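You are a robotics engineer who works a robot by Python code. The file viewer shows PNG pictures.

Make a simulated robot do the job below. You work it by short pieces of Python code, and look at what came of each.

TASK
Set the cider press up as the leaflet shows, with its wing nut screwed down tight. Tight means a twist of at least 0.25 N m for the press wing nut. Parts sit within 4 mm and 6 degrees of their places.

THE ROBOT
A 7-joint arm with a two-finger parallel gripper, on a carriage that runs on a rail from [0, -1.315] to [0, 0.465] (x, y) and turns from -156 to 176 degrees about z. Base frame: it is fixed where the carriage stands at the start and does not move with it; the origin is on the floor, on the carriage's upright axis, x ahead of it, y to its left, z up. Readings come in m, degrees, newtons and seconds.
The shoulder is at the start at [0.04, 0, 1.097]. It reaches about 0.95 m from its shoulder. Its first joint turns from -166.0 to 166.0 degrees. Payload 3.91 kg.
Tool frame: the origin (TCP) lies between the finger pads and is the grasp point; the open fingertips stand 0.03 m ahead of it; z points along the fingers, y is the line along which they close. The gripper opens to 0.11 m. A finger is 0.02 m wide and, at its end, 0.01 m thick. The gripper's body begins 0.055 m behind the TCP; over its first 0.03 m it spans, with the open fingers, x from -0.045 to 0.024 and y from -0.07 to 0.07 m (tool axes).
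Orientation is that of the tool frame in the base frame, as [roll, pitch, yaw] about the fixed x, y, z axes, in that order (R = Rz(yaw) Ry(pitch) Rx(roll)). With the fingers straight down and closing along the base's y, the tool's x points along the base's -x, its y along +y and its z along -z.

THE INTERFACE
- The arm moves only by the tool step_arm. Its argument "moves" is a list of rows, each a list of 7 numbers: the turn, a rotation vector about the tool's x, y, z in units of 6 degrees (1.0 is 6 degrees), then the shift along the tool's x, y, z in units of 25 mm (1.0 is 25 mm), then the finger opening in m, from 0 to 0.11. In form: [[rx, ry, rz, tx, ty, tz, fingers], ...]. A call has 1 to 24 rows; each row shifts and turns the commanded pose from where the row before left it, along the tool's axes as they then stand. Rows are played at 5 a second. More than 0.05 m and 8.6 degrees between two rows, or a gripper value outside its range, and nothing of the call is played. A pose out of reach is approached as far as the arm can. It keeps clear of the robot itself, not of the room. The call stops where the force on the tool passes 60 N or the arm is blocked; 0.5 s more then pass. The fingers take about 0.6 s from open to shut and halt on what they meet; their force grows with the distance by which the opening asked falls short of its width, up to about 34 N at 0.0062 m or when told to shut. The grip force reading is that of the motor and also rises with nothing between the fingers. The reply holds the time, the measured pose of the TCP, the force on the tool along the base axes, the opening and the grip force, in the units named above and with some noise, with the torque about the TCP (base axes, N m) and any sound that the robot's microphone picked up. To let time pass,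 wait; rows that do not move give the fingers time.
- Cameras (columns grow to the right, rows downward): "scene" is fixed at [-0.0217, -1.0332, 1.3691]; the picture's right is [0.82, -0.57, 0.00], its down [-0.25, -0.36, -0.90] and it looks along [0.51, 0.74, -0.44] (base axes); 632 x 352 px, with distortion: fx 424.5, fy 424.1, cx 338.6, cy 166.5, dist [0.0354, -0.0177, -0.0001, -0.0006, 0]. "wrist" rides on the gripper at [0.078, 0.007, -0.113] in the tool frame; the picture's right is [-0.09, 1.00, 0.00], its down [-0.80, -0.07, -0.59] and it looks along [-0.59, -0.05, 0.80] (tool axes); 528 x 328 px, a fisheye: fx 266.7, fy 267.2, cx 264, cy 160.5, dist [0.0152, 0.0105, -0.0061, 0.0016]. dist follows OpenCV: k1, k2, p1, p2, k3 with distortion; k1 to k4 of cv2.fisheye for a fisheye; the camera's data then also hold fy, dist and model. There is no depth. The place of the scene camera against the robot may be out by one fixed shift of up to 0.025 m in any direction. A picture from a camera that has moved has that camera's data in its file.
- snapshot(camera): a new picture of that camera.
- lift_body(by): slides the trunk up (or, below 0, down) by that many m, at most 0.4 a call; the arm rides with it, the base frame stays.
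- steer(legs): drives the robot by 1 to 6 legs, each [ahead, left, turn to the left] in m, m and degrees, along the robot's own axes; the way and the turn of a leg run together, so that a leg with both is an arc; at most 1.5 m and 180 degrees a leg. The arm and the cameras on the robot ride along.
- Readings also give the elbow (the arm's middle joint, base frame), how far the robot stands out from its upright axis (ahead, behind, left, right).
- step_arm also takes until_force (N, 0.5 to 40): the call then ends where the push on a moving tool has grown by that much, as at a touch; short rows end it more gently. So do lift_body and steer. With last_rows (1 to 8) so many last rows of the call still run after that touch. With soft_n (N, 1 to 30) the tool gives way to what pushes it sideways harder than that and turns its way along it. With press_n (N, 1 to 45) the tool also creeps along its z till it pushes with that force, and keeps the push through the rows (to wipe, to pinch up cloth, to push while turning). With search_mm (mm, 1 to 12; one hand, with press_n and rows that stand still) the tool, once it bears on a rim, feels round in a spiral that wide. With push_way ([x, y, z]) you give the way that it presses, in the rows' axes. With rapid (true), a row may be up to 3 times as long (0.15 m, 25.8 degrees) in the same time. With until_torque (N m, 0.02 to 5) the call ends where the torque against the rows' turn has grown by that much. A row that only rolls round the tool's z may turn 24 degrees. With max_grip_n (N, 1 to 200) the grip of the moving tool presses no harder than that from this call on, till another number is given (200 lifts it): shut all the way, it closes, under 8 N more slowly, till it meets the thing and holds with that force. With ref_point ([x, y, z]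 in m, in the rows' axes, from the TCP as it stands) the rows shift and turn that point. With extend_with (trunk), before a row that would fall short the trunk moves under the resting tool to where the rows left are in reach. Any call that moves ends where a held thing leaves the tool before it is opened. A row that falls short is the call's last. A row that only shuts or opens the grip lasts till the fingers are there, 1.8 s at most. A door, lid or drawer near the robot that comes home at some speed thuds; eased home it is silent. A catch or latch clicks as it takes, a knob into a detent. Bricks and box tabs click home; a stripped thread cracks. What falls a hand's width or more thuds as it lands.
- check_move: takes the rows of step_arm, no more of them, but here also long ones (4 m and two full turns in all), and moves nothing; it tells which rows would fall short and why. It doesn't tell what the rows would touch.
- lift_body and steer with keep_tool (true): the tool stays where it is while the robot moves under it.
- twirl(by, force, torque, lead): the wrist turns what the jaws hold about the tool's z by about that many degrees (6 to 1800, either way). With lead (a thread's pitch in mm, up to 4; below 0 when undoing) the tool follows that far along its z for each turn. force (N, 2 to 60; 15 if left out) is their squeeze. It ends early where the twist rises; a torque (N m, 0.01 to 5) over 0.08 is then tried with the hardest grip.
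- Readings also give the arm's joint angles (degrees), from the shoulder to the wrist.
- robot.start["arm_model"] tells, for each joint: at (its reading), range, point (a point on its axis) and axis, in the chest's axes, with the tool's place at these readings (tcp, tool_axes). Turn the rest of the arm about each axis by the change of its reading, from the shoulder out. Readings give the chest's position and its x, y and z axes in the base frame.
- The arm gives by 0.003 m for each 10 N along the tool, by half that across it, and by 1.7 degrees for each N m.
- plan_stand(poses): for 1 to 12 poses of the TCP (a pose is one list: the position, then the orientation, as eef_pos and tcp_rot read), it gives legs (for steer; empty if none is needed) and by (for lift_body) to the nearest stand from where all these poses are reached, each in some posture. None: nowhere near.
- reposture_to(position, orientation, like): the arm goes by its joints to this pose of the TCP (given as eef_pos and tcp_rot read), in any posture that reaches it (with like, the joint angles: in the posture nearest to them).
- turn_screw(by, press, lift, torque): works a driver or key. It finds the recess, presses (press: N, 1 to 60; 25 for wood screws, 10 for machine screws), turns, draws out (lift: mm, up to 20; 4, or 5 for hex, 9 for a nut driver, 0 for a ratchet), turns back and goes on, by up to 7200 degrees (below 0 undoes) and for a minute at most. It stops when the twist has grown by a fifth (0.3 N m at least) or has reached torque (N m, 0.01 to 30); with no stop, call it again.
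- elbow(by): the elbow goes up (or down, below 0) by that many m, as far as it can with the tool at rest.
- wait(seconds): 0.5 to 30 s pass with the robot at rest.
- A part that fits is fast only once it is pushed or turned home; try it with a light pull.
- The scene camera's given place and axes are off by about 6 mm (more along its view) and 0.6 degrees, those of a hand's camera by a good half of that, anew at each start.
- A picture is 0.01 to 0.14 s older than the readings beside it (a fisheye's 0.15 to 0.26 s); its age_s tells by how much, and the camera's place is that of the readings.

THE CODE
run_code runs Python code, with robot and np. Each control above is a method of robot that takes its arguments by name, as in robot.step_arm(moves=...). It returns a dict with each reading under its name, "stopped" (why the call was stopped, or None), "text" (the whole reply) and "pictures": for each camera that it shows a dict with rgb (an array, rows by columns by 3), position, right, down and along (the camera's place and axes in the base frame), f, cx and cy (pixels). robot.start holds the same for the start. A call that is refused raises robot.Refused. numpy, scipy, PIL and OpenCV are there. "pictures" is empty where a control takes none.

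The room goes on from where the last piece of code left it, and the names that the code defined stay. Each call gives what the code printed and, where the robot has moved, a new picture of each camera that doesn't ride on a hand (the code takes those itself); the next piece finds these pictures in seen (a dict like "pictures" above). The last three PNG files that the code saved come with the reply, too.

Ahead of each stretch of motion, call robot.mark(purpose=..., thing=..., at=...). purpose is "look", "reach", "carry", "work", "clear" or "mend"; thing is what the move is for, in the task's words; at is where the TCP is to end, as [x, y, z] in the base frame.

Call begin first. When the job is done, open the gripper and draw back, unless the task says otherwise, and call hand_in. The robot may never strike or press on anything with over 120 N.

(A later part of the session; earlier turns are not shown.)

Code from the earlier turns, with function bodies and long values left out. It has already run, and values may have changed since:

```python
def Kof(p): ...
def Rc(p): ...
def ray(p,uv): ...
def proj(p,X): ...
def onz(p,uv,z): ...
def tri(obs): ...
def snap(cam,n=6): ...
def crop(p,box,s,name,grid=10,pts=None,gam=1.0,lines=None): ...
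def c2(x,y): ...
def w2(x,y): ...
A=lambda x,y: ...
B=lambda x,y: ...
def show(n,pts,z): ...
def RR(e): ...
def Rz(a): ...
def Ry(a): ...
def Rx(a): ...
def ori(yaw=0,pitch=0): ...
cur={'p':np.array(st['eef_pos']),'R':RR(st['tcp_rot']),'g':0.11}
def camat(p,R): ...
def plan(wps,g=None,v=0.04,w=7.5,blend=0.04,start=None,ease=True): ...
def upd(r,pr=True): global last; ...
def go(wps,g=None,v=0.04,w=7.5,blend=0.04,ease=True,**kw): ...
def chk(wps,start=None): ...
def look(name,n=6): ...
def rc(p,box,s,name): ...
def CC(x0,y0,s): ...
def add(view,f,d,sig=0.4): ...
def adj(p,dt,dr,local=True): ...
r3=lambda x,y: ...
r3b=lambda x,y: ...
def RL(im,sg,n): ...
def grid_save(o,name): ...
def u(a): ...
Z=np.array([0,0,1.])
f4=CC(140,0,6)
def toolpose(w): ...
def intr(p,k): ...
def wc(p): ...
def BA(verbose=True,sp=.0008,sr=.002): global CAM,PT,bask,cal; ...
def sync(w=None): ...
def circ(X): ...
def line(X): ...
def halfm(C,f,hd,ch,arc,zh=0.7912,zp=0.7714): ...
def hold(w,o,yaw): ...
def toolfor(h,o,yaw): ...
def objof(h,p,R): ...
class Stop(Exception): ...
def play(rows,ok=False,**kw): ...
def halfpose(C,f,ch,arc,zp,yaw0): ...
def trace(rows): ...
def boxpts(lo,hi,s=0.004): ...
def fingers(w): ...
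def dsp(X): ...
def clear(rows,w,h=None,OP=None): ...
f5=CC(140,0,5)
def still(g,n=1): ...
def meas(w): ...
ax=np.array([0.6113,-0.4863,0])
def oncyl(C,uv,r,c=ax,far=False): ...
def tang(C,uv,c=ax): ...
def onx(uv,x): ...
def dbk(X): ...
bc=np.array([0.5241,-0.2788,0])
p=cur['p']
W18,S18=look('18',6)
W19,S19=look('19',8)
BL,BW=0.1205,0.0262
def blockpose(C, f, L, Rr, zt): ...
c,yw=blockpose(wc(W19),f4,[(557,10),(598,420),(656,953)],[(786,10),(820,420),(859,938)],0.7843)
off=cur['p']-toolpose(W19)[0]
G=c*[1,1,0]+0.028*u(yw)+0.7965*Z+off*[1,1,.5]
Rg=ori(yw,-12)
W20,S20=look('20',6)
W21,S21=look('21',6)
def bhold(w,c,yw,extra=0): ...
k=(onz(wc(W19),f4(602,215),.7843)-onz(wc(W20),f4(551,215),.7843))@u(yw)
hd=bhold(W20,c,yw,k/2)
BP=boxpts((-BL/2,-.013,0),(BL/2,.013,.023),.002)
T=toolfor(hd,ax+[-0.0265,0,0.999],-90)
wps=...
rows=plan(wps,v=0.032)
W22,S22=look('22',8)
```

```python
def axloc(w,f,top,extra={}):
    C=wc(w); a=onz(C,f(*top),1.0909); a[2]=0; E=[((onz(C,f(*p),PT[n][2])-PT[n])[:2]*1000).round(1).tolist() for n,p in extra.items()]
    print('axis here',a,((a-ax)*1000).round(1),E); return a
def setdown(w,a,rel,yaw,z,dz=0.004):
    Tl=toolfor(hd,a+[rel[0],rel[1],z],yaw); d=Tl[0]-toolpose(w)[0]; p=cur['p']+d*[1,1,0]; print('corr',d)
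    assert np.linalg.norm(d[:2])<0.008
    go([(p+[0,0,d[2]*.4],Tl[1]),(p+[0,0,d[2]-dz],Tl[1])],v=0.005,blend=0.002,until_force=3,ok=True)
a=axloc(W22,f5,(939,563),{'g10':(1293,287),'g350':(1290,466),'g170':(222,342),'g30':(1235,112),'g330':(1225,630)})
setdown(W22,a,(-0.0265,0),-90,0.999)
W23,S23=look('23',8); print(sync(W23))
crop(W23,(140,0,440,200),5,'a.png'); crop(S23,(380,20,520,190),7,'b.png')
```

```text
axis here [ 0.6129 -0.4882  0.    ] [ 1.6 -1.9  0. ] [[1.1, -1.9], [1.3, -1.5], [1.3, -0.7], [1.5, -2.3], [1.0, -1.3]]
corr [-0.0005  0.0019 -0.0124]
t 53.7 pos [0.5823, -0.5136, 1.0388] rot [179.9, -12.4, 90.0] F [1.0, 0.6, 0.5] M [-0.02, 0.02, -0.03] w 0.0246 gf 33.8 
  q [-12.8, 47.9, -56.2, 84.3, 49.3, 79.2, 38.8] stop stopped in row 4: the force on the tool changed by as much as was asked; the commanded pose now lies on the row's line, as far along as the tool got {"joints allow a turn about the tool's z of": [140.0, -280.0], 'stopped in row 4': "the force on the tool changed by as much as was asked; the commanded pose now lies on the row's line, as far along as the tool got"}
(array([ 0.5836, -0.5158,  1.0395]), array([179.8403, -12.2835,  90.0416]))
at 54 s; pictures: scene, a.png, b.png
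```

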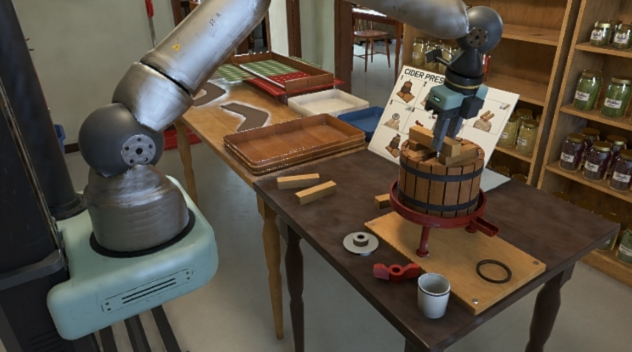

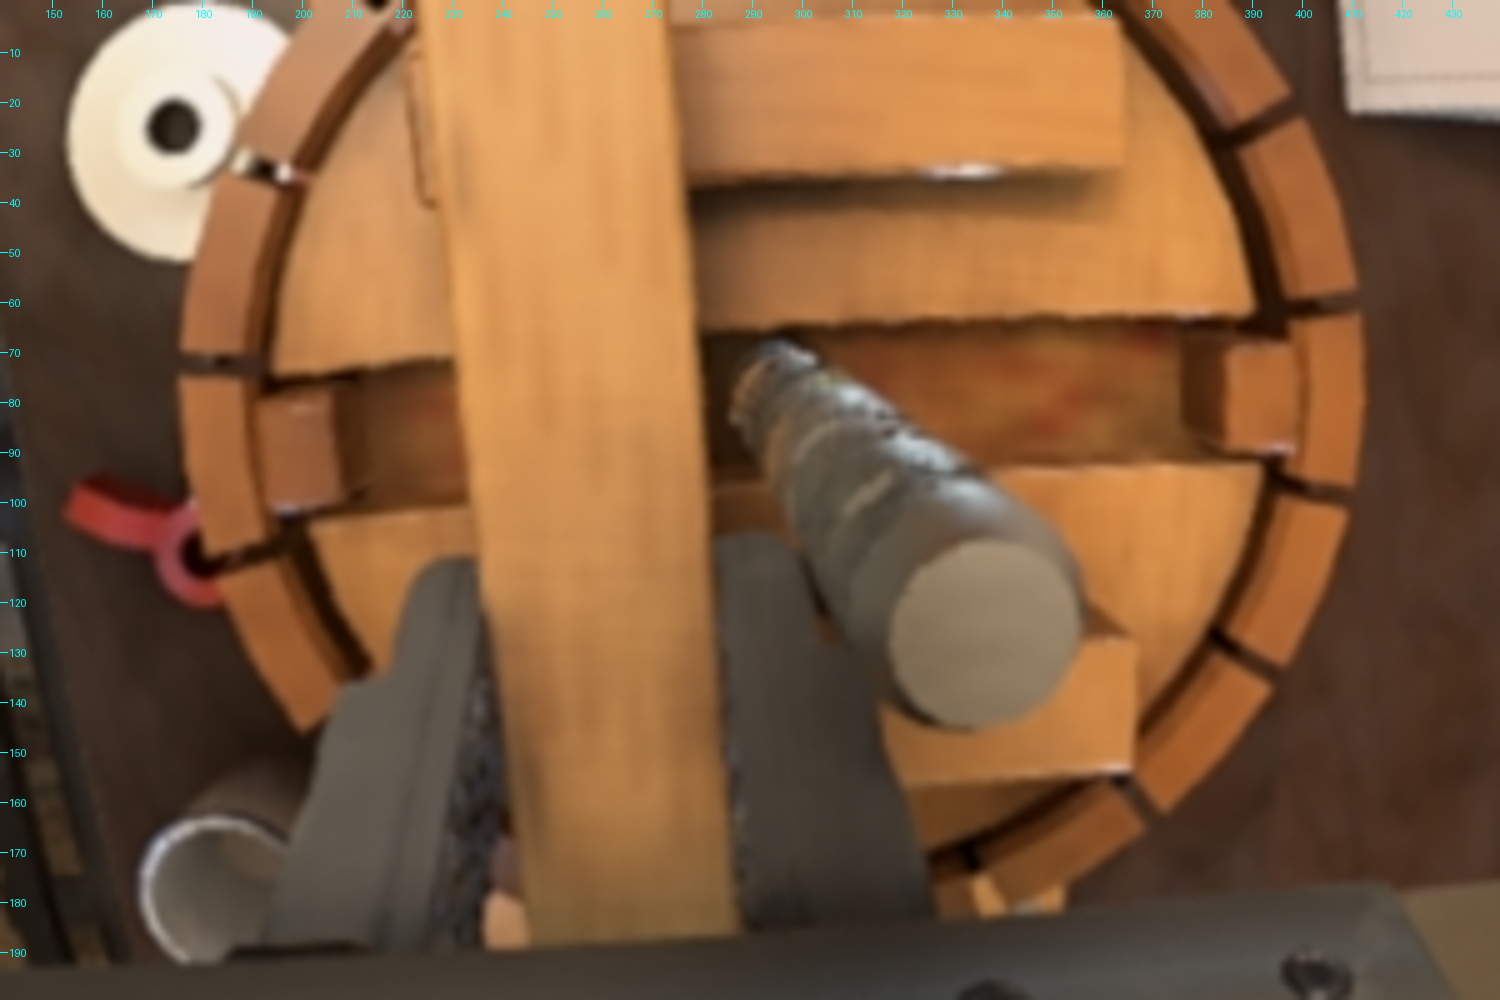

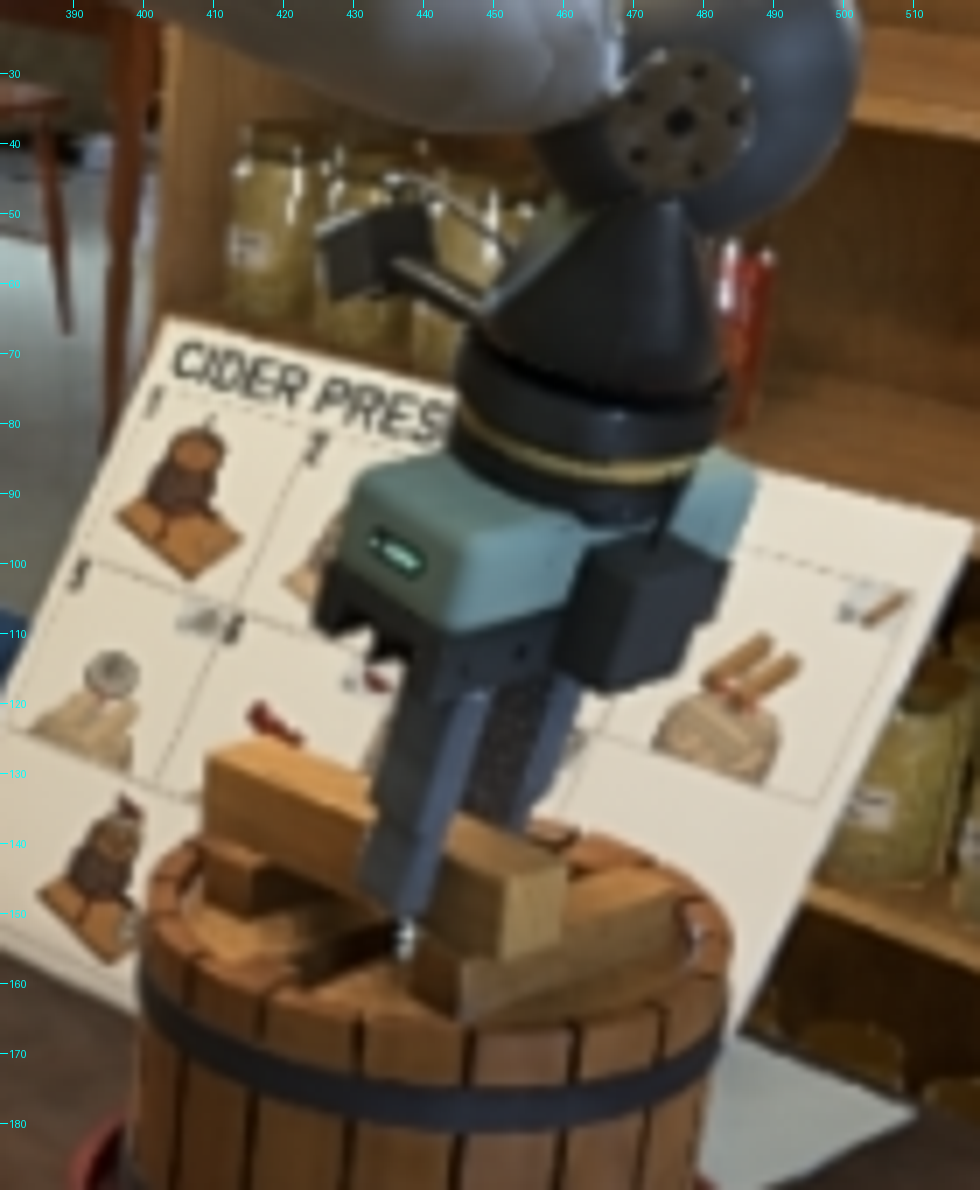

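```python
a=axloc(W23,f5,(985,634),{'g10':(1322,303),'g350':(1318,490),'g170':(214,363)})
o,e=objof(hd,*toolpose(W23)); print(o-a,e)
bc=np.array([0.6507,-0.3183,0]); yw=-10.2
G=bc+0.032*u(yw)+0.7962*Z; Rg=ori(yw,-15)
p=cur['p']
w1=[(p+[0,-0.004,0.035],cur['R']),([0.585,-0.53,1.135],ori(-85,-12))]
w2_=[([0.64,-0.40,1.15],ori(-55,-13)),([0.685,-0.30,1.02],ori(-25,-15)),(G+[0.002,0.003,0.05],Rg)]
clear(plan(w1),.036); clear(plan(w2_,start=w1[-1]),.05) if False else None
sv=dict(cur); cur['p'],cur['R']=np.array(w1[-1][0]),w1[-1][1]; clear(plan(w2_+[(G,Rg)]),.046); cur.update(sv)
chk(w1+w2_+[(G,Rg)])
```

```text
axis here [ 0.6109 -0.4889  0.    ] [-0.4 -2.6  0. ] [[-1.3, -1.6], [-0.9, -1.6], [-1.3, -1.4]]
[-0.0272  0.0008  1.0039] [  0.1333   0.1612 -89.992 ]
rows 4 clear mm body/fing-spindle, body/fing-basket, obj [12.6  5.7 98.3 25.6] [0 0 0 0]
rows 15 clear mm body/fing-spindle, body/fing-basket, obj [71.9 17.7  9.7 33.4] [ 5  1 14 14]
every row is in reach
at 54 s; pictures: scene
```

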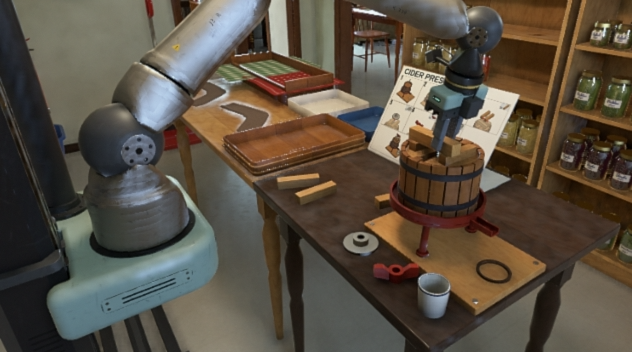

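```python
G=bc+0.034*u(yw)+0.7962*Z
w1=[(p+[0,-0.004,0.035],cur['R']),([0.59,-0.525,1.14],ori(-85,-12))]
w2_=[([0.64,-0.40,1.15],ori(-55,-13)),([0.685,-0.30,1.02],ori(-22,-15)),(G+[0.002,0.004,0.05],Rg)]
robot.mark(purpose='clear',thing='first block',at=w1[-1][0])
play(still(.036)+plan(w1,g=.036,v=.035))
W24,S24=look('24',6)
robot.mark(purpose='reach',thing='second block',at=G.tolist())
go(w2_,g=0.046)
W25,S25=look('25',8); print(toolpose(W25)[0],cur['p'])
crop(W24,(140,0,440,200),5,'a.png'); crop(W25,(140,0,400,200),6,'b.png'); crop(W25,(0,0,528,328),2,'c.png',grid=20)
```

```text
t 55.4 pos [0.5913, -0.5255, 1.1397] rot [179.7, -12.0, 94.8] F [-0.4, 0.7, 0.6] M [-0.02, -0.02, 0.01] w 0.0358 gf 0.0 
  q [-9.8, 44.3, -58.2, 71.8, 44.7, 91.7, 40.2] stop None {"joints allow a turn about the tool's z of": [140.0, -230.0]}
  err mm [ 1.3 -0.5 -0.3]
t 58.8 pos [0.6857, -0.3191, 0.8478] rot [-179.6, -14.8, 169.6] F [-0.3, 0.0, -0.7] M [-0.04, -0.03, -0.01] w 0.0459 gf 0.0 
  q [-16.1, 73.8, -36.5, 51.2, 37.8, 79.4, -3.9] stop None {"joints allow a turn about the tool's z of": [180.0, -180.0]}
  err mm [-0.5  1.2  1.6]
[ 0.6873 -0.3201  0.8478] [ 0.6862 -0.3203  0.8462]
at 59 s; pictures: scene, a.png, b.png, c.png
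```

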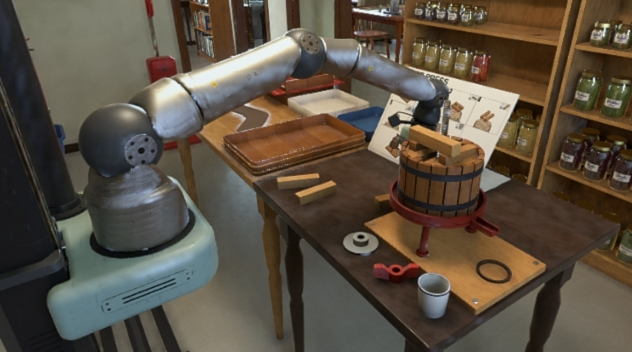

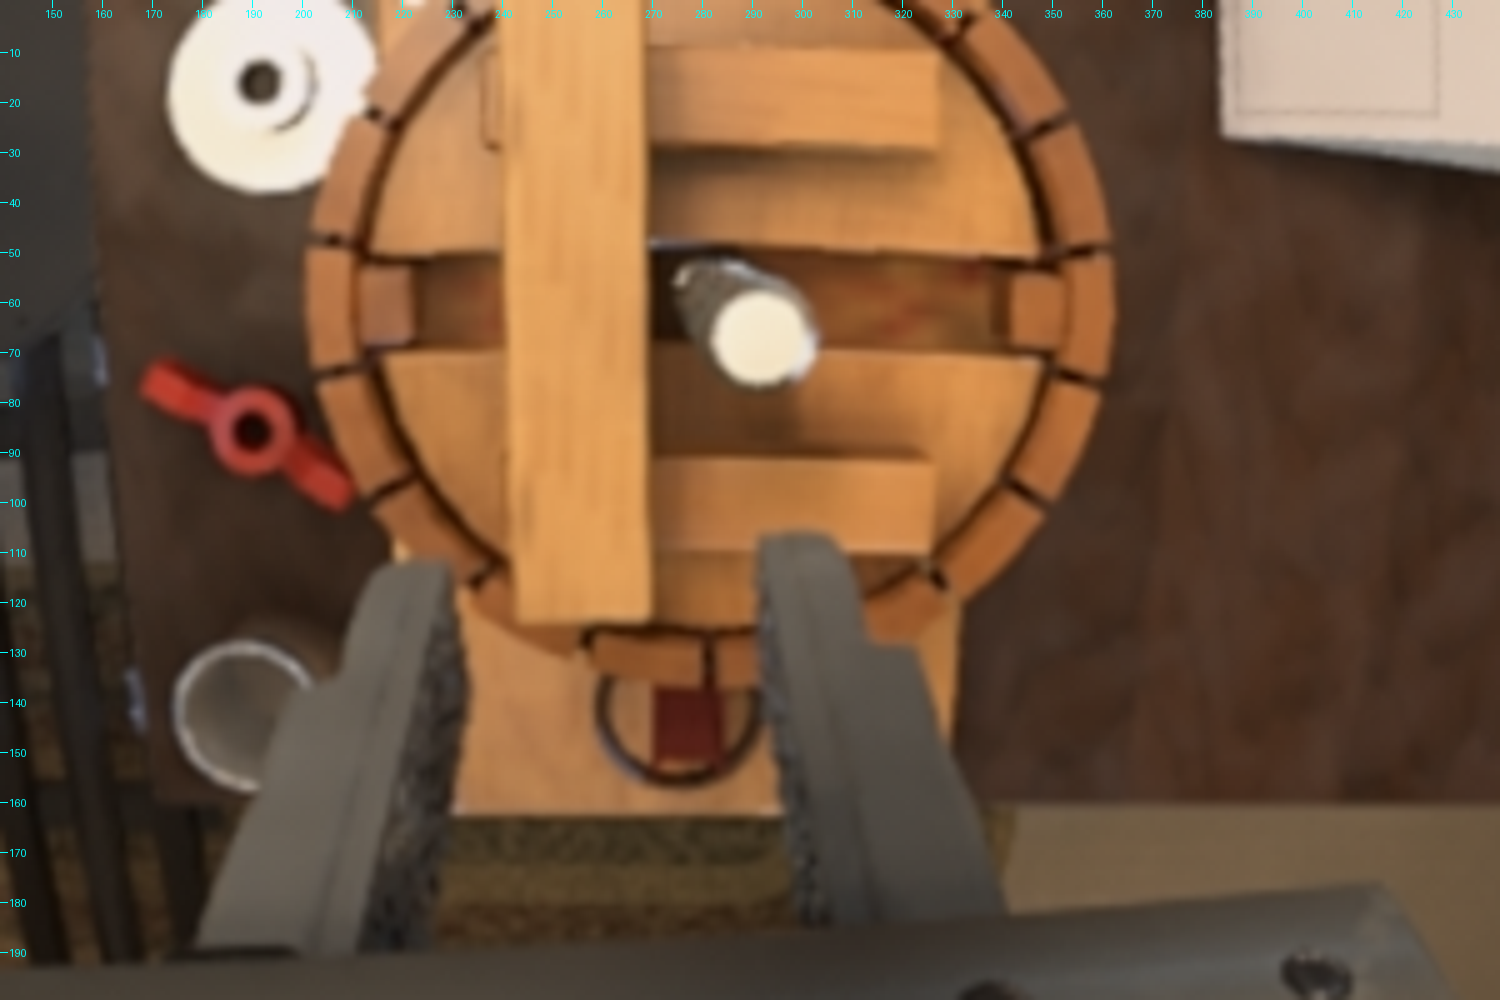

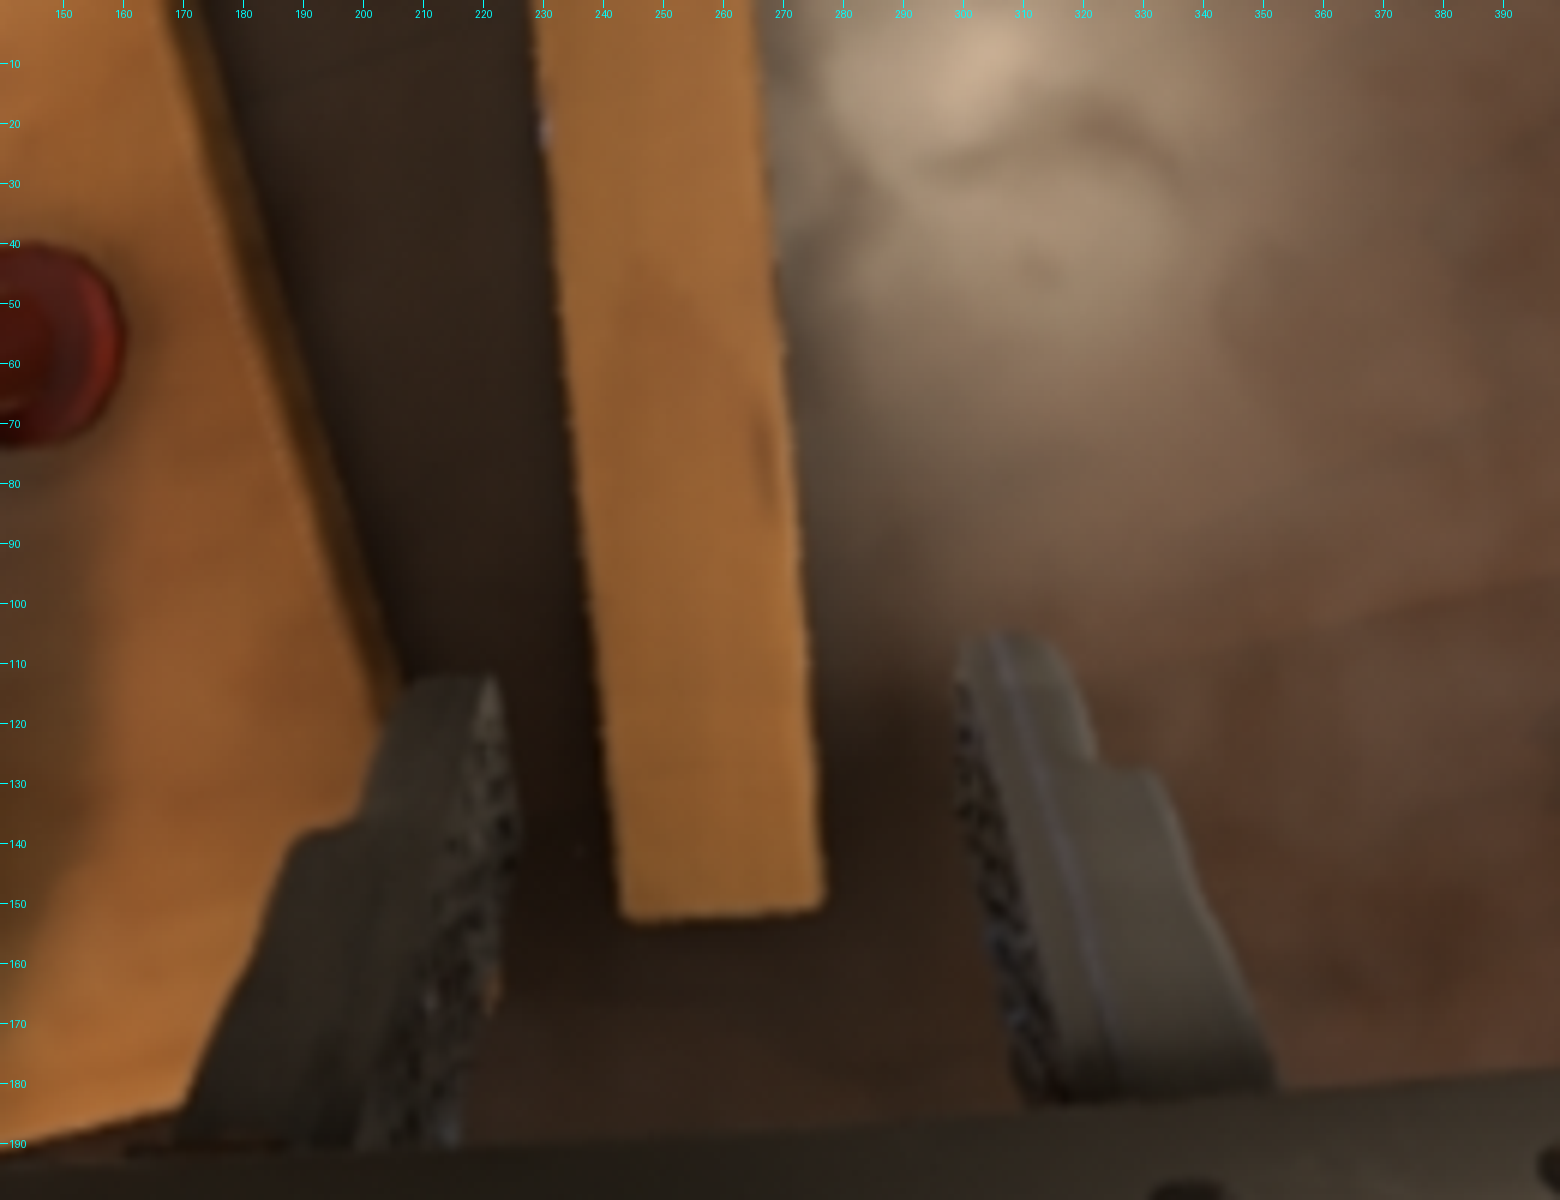

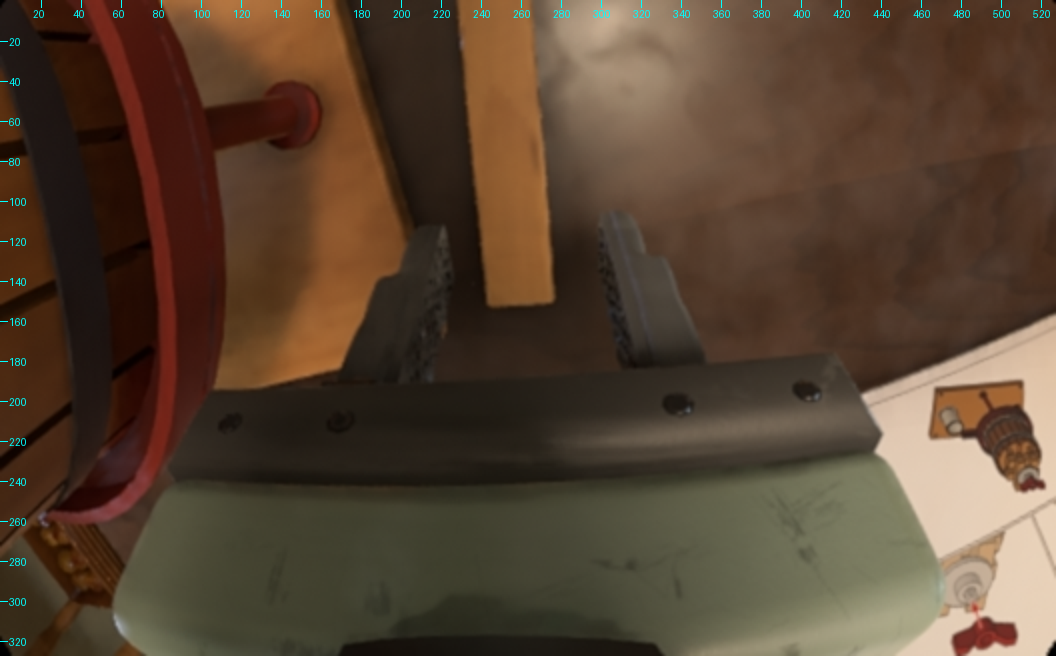

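```python
a=axloc(W24,f5,(760,338),{'g10':(1087,250),'g350':(1078,377),'g170':(332,240),'g190':(340,373),'g270':(708,665)})
print('blk1',onz(wc(W24),[f5(*q) for q in [(500,10),(647,10),(652,622),(516,624)]],1.0245)-a)
print('handles',onz(wc(W24),[f5(*q) for q in [(937,48),(941,150),(485,148),(936,462),(932,553)]],.9995)-a)
c,yw=blockpose(wc(W25),f4,[(534,10),(570,420),(621,922)],[(756,10),(790,420),(828,909)],0.7843)
off=cur['p']-toolpose(W25)[0]
G=c*[1,1,0]+0.034*u(yw)+0.7965*Z+off*[1,1,.5]; Rg=ori(yw,-15); print(G)
assert np.linalg.norm((G-cur['p'])[:2])<0.008
robot.mark(purpose='reach',thing='second block',at=G.tolist())
play(plan([(G,Rg)],v=0.018)+still(.046)+still(0.0))
W26,S26=look('26',6); print(toolpose(W26)[0])
hd=bhold(W26,c,yw)
T=toolfor(hd,ax+[0.0265,0,1.002],-90); print(T[0])
wps=[(G+[0.004,0.008,0.06],Rg),([0.69,-0.31,0.99],ori(-20,-15)),([0.69,-0.40,1.095],ori(-60,-15)),(T[0]+[0.035,-0.01,0.06],T[1]),(T[0]+[0.001,-0.001,0.014],T[1])]
rows=plan(wps,v=0.034); clear(rows,.025,hd,BP); chk(wps)
crop(W26,(140,0,400,200),6,'a.png')
```

```text
axis here [ 0.6112 -0.4861  0.    ] [-0.1  0.2  0. ] [[0.0, 1.4], [-0.2, 1.6], [-0.7, 0.5], [-0.1, -0.2], [-0.1, 0.5]]
blk1 [[-0.0403  0.0549  1.0245]
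 [-0.0147  0.0545  1.0245]
 [-0.013  -0.0588  1.0245]
 [-0.039  -0.0593  1.0245]]
handles [[ 0.042   0.0537  0.9995]
 [ 0.0434  0.033   0.9995]
 [-0.0459  0.0314  0.9995]
 [ 0.0453 -0.0307  0.9995]
 [ 0.0458 -0.0501  0.9995]]
block [ 0.6499 -0.3179  0.7843] -10.542330788771734 width 0.02641567594641192
[ 0.6822 -0.3243  0.7957]
t 60.5 pos [0.682, -0.324, 0.796] rot [-179.8, -14.8, 169.0] F [0.1, 0.1, -0.8] M [-0.02, 0.05, 0.02] w 0.025 gf 33.8 
  q [-15.6, 78.5, -36.5, 50.6, 40.1, 75.9, -4.4] stop None {'mean force': [-0.07, 0.23, 0.03], "joints allow a turn about the tool's z of": [180.0, -190.0]}
  err mm [-0.2  0.3  0.3]
[ 0.6831 -0.3233  0.7968]
along 0.03362293109328435 yaw -10.9479399626223
[ 0.6378 -0.5199  1.0378]
rows 18 clear mm body/fing-spindle, body/fing-basket, obj [24.9 10.9 10.  34.2  7.5 30. ] [17 17  0 17 17 17]
every row is in reach
at 61 s; pictures: scene, a.png
```

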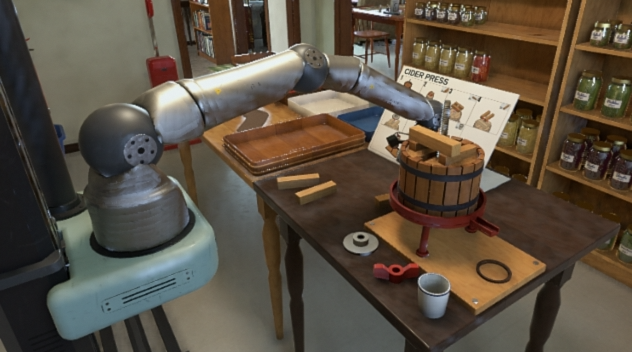

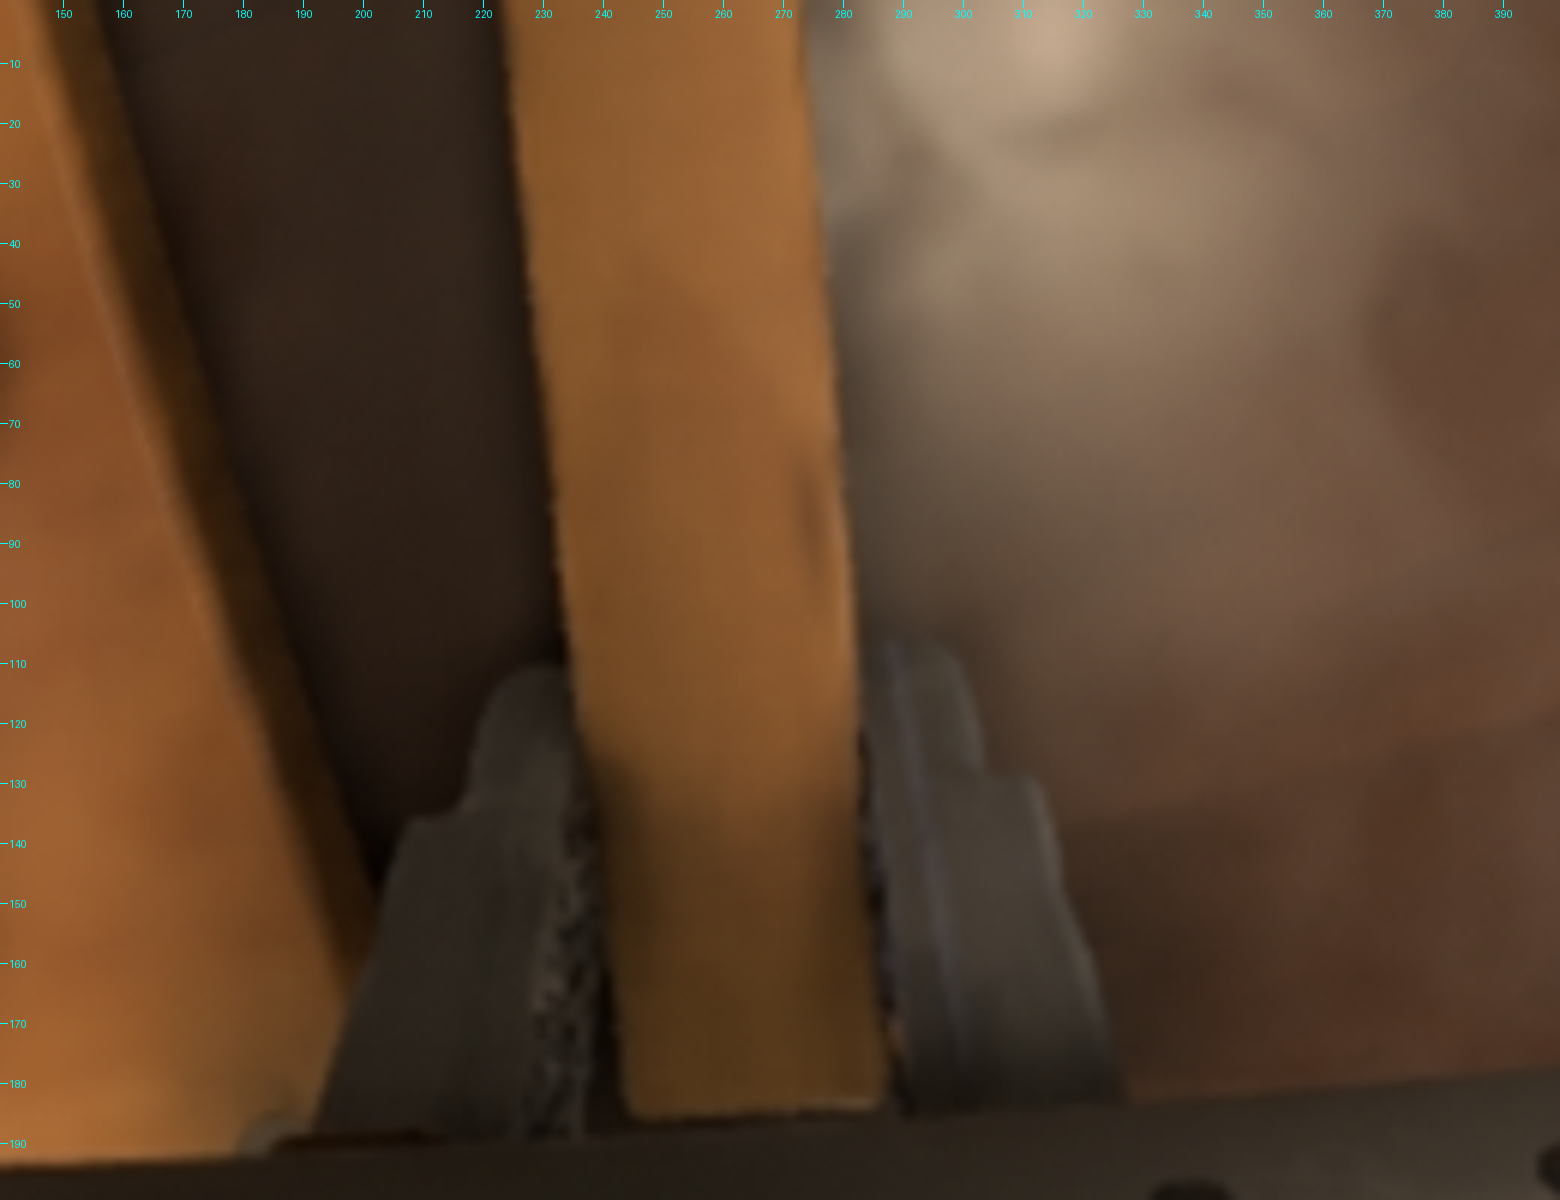

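```python
c2_,yw2=blockpose(wc(W26),f4,[(501,10),(552,490),(627,1119)],[(802,10),(846,490),(890,1107)],0.7843)
hd=bhold(W26,(c+c2_)/2,yw)
T=toolfor(hd,ax+[0.0265,0,1.002],-90); print(T[0])
wps=[(G+[0.004,0.008,0.06],Rg),([0.69,-0.31,0.99],ori(-20,-15)),([0.69,-0.40,1.095],ori(-60,-15)),(T[0]+[0.035,-0.01,0.06],T[1]),(T[0]+[0.001,-0.001,0.014],T[1])]
robot.mark(purpose='carry',thing='second block',at=T[0].tolist())
go(wps,v=0.03)
W27,S27=look('27',8); print(toolpose(W27)[0],cur['p'])
f5l=CC(70,0,5)
crop(W27,(70,0,370,200),5,'a.png')
```

```text
block [ 0.6497 -0.3169  0.7843] -10.40976059826593 width 0.02623328523272095
along 0.03381821865788763 yaw -10.9479399626223
[ 0.6378 -0.5201  1.0378]
t 65.0 pos [0.6393, -0.5207, 1.0535] rot [-180.0, -14.8, 89.9] F [-0.2, 0.3, 0.3] M [-0.04, -0.02, 0.01] w 0.025 gf 34.3 
  q [-4.8, 53.2, -51.1, 66.9, 50.5, 87.0, 46.0] stop None {"joints allow a turn about the tool's z of": [130.0, -240.0]}
  err mm [0.5 0.4 1.7]
[ 0.6406 -0.5231  1.0528] [ 0.6388 -0.5211  1.0518]
at 65 s; pictures: scene, a.png
```

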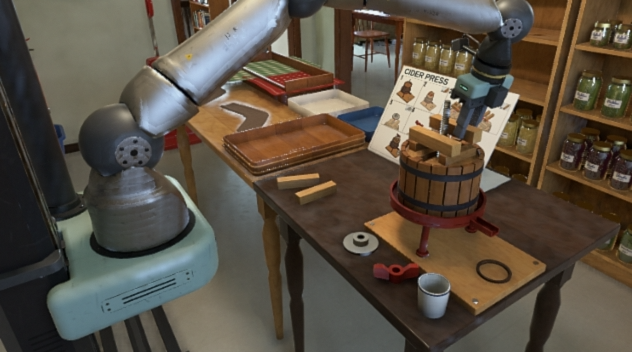

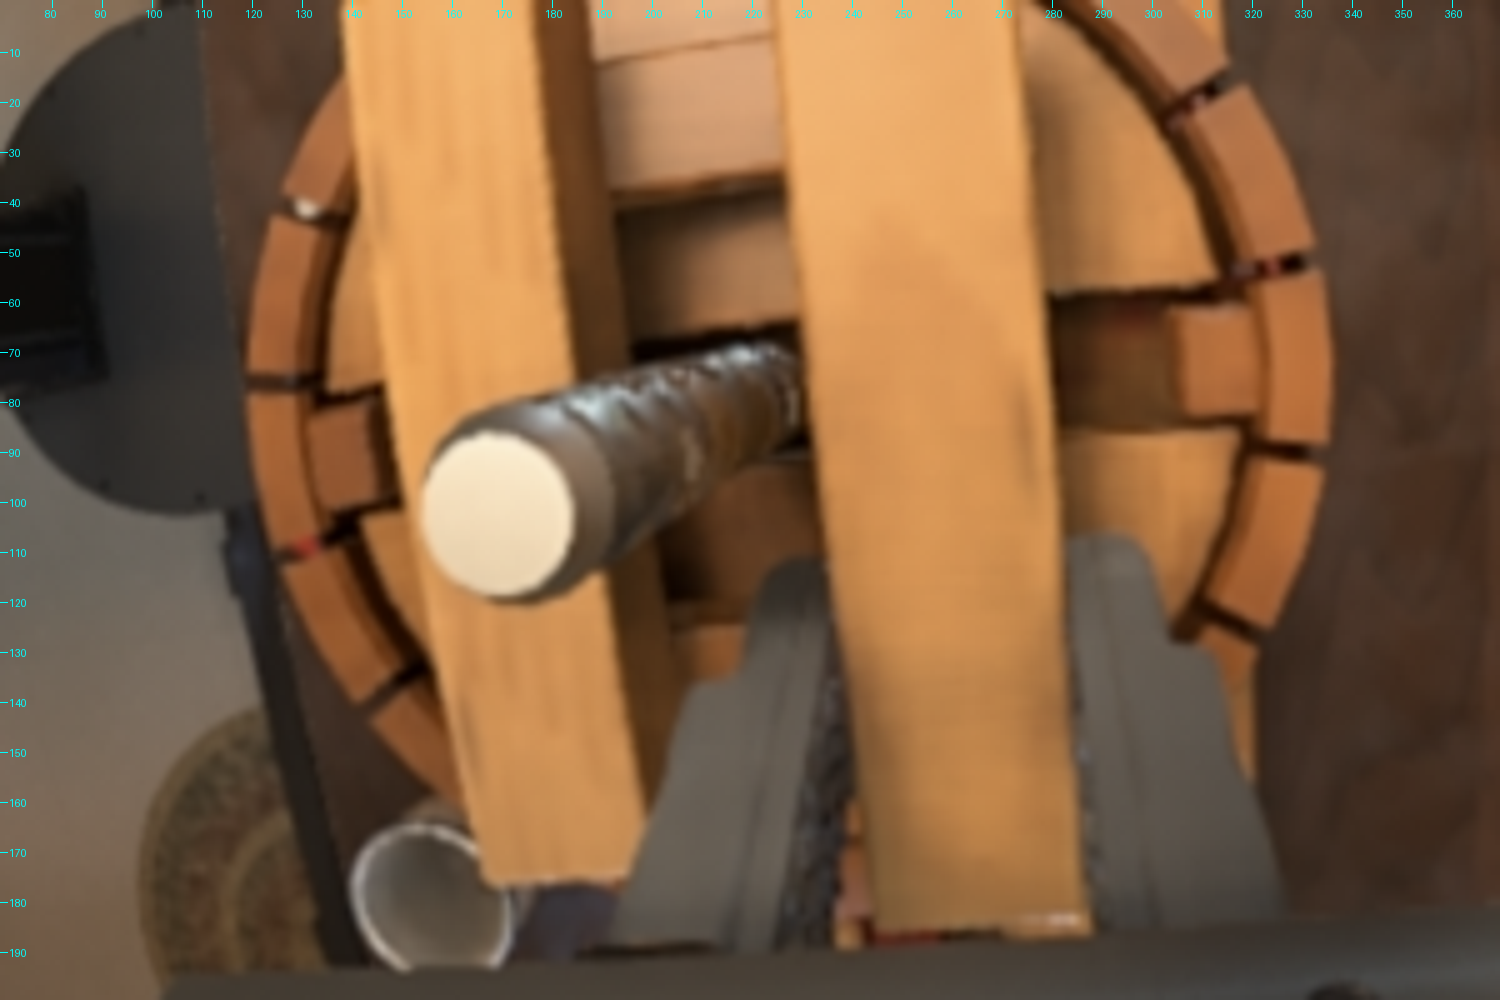

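```python
a=axloc(W27,f5l,(498,514),{'g10':(1288,263),'g350':(1295,452),'g170':(275,381),'g190':(300,547)})
print('blk1',onz(wc(W27),[f5l(*q) for q in [(339,10),(533,10),(645,820),(487,885)]],1.0245)-a)
setdown(W27,a,(0.0265,0.0003),-90,1.002)
W28,S28=look('28',8); print(sync(W28))
crop(W28,(70,0,370,200),5,'a.png')
```

```text
axis here [ 0.6111 -0.4882  0.    ] [-0.2 -1.9  0. ] [[0.6, -1.4], [0.4, -1.8], [-0.1, -1.4], [-0.8, -1.2]]
blk1 [[-0.0406  0.0598  1.0245]
 [-0.0148  0.0538  1.0245]
 [-0.0142 -0.0505  1.0245]
 [-0.0391 -0.0586  1.0245]]
corr [-0.003   0.0013 -0.0149]
t 66.5 pos [0.6352, -0.5187, 1.0385] rot [-179.9, -14.8, 89.9] F [1.0, 0.2, 0.2] M [0.03, 0.01, 0.02] w 0.025 gf 33.5 
  q [-5.2, 53.4, -50.5, 69.0, 50.7, 85.1, 45.0] stop stopped in row 5: the force on the tool changed by as much as was asked; the commanded pose now lies on the row's line, as far along as the tool got {"joints allow a turn about the tool's z of": [130.0, -270.0], 'stopped in row 5': "the force on the tool changed by as much as was asked; the commanded pose now lies on the row's line, as far along as the tool got"}
(array([ 0.6381, -0.5189,  1.0382]), array([-179.8785,  -14.8378,   90.0054]))
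at 67 s; pictures: scene, a.png
```

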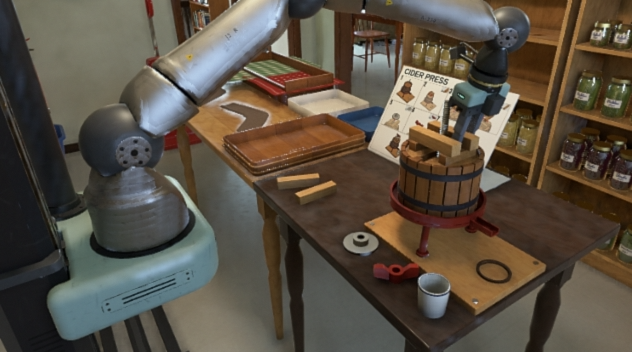

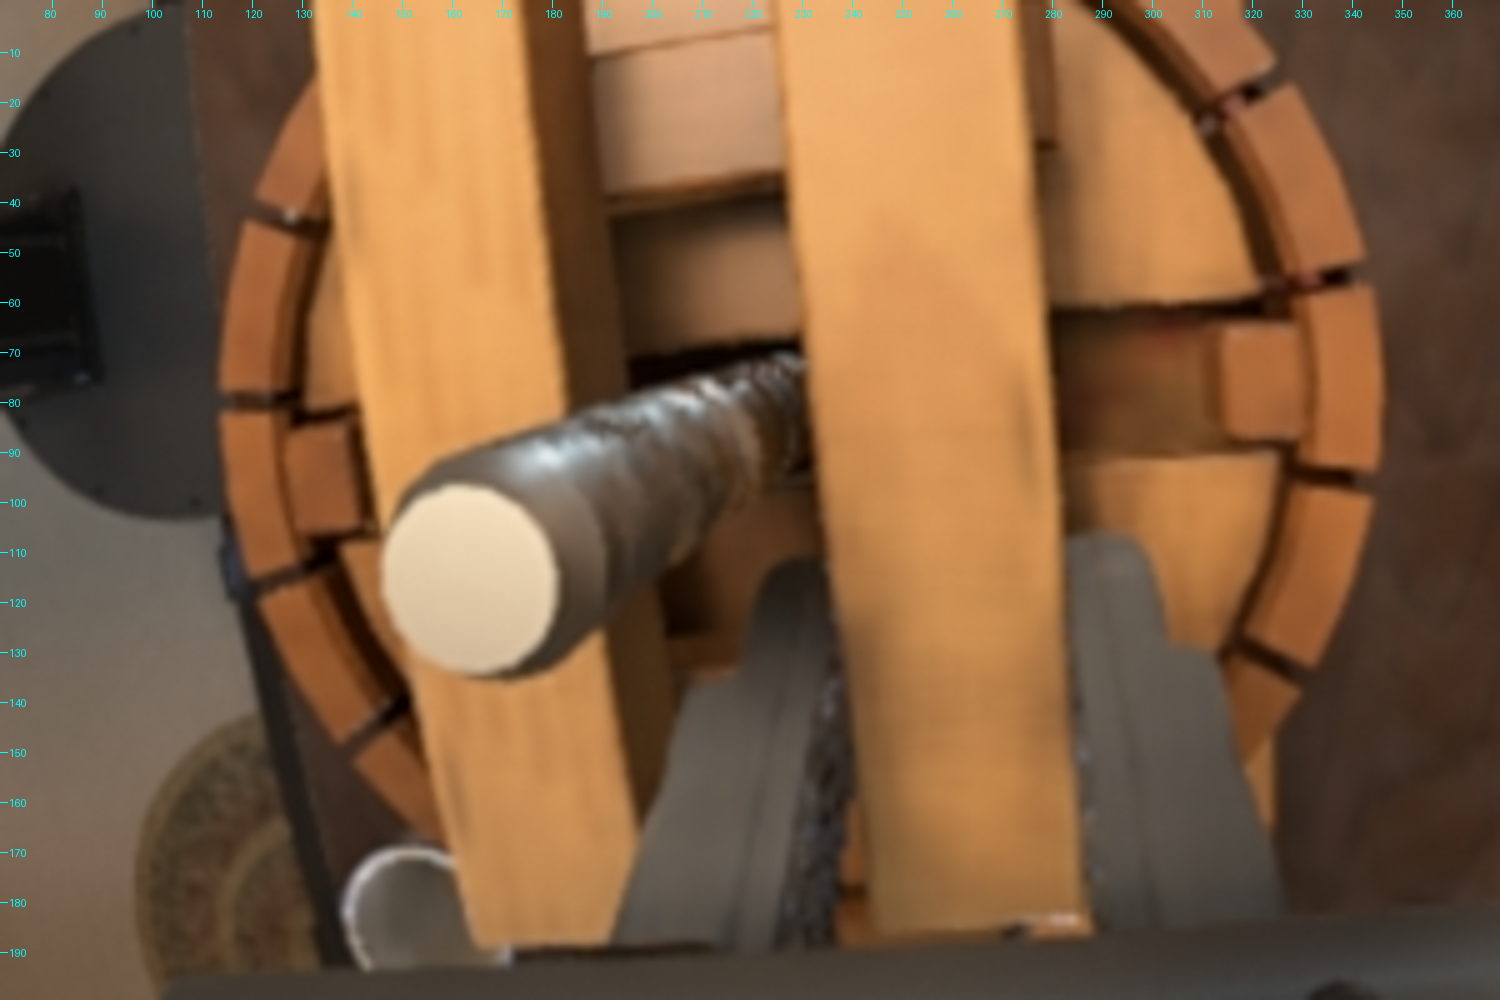

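```python
a=axloc(W28,f5l,(470,579),{'g10':(1338,276),'g350':(1343,479),'g170':(250,401)})
o,e=objof(hd,*toolpose(W28)); print(o-a,e)
assert abs(o[0]-a[0]-.0265)<.002 and abs(o[1]-a[1])<.002
bc=np.array([0.4904,-0.1693,0]); yw=1.5
G=bc+0.028*u(yw)+0.796*Z; Rg=ori(yw,-8)
p=cur['p']
w1=[(p+[0,-0.004,0.035],cur['R']),([0.63,-0.525,1.145],ori(-85,-14))]
w2_=[([0.57,-0.38,1.15],ori(-50,-11)),([0.525,-0.21,1.0],ori(-12,-8)),(G+[0,0,0.05],Rg)]
robot.mark(purpose='clear',thing='second block',at=w1[-1][0])
play(still(.035)+plan(w1,g=.035,v=.035))
W29,S29=look('29',6)
rows=plan(w2_,g=0.046); clear(rows,.046)
robot.mark(purpose='reach',thing='third block',at=G.tolist())
play(rows)
W30,S30=look('30',8); print(toolpose(W30)[0],cur['p'])
crop(W29,(70,0,370,200),5,'a.png'); crop(W30,(140,0,400,200),6,'b.png'); crop(S30,(390,90,495,190),9,'c.png')
```

```text
axis here [ 0.6119 -0.4864  0.    ] [ 0.6 -0.1  0. ] [[1.8, 0.9], [1.5, 0.5], [0.5, 0.6]]
[0.0261 0.0013 1.0023] [ -0.0055  -0.0797 -89.9633]
t 68.5 pos [0.6297, -0.5251, 1.1453] rot [179.9, -14.0, 94.7] F [-0.4, -0.6, 0.4] M [0.01, 0.0, -0.05] w 0.0349 gf 0.1 
  q [-2.4, 47.9, -50.7, 58.7, 45.3, 96.6, 46.6] stop None {"joints allow a turn about the tool's z of": [130.0, -230.0]}
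  err mm [-0.3 -0.1  0.3]
rows 16 clear mm body/fing-spindle, body/fing-basket, obj [ 98.1  27.4 121.4 103.3] [ 3  1 10  7]
t 72.1 pos [0.5198, -0.1697, 0.845] rot [-180.0, -8.3, -178.9] F [-0.5, 0.1, -0.5] M [0.04, -0.04, -0.01] w 0.046 gf 0.1 
  q [-40.5, 51.8, -29.3, 98.2, 34.9, 48.1, -8.3] stop None {"joints allow a turn about the tool's z of": [200.0, -230.0]}
  err mm [ 1.4 -1.1 -1. ]
[ 0.5205 -0.1701  0.846 ] [ 0.5184 -0.1686  0.846 ]
at 72 s; pictures: scene, a.png, b.png, c.png
```

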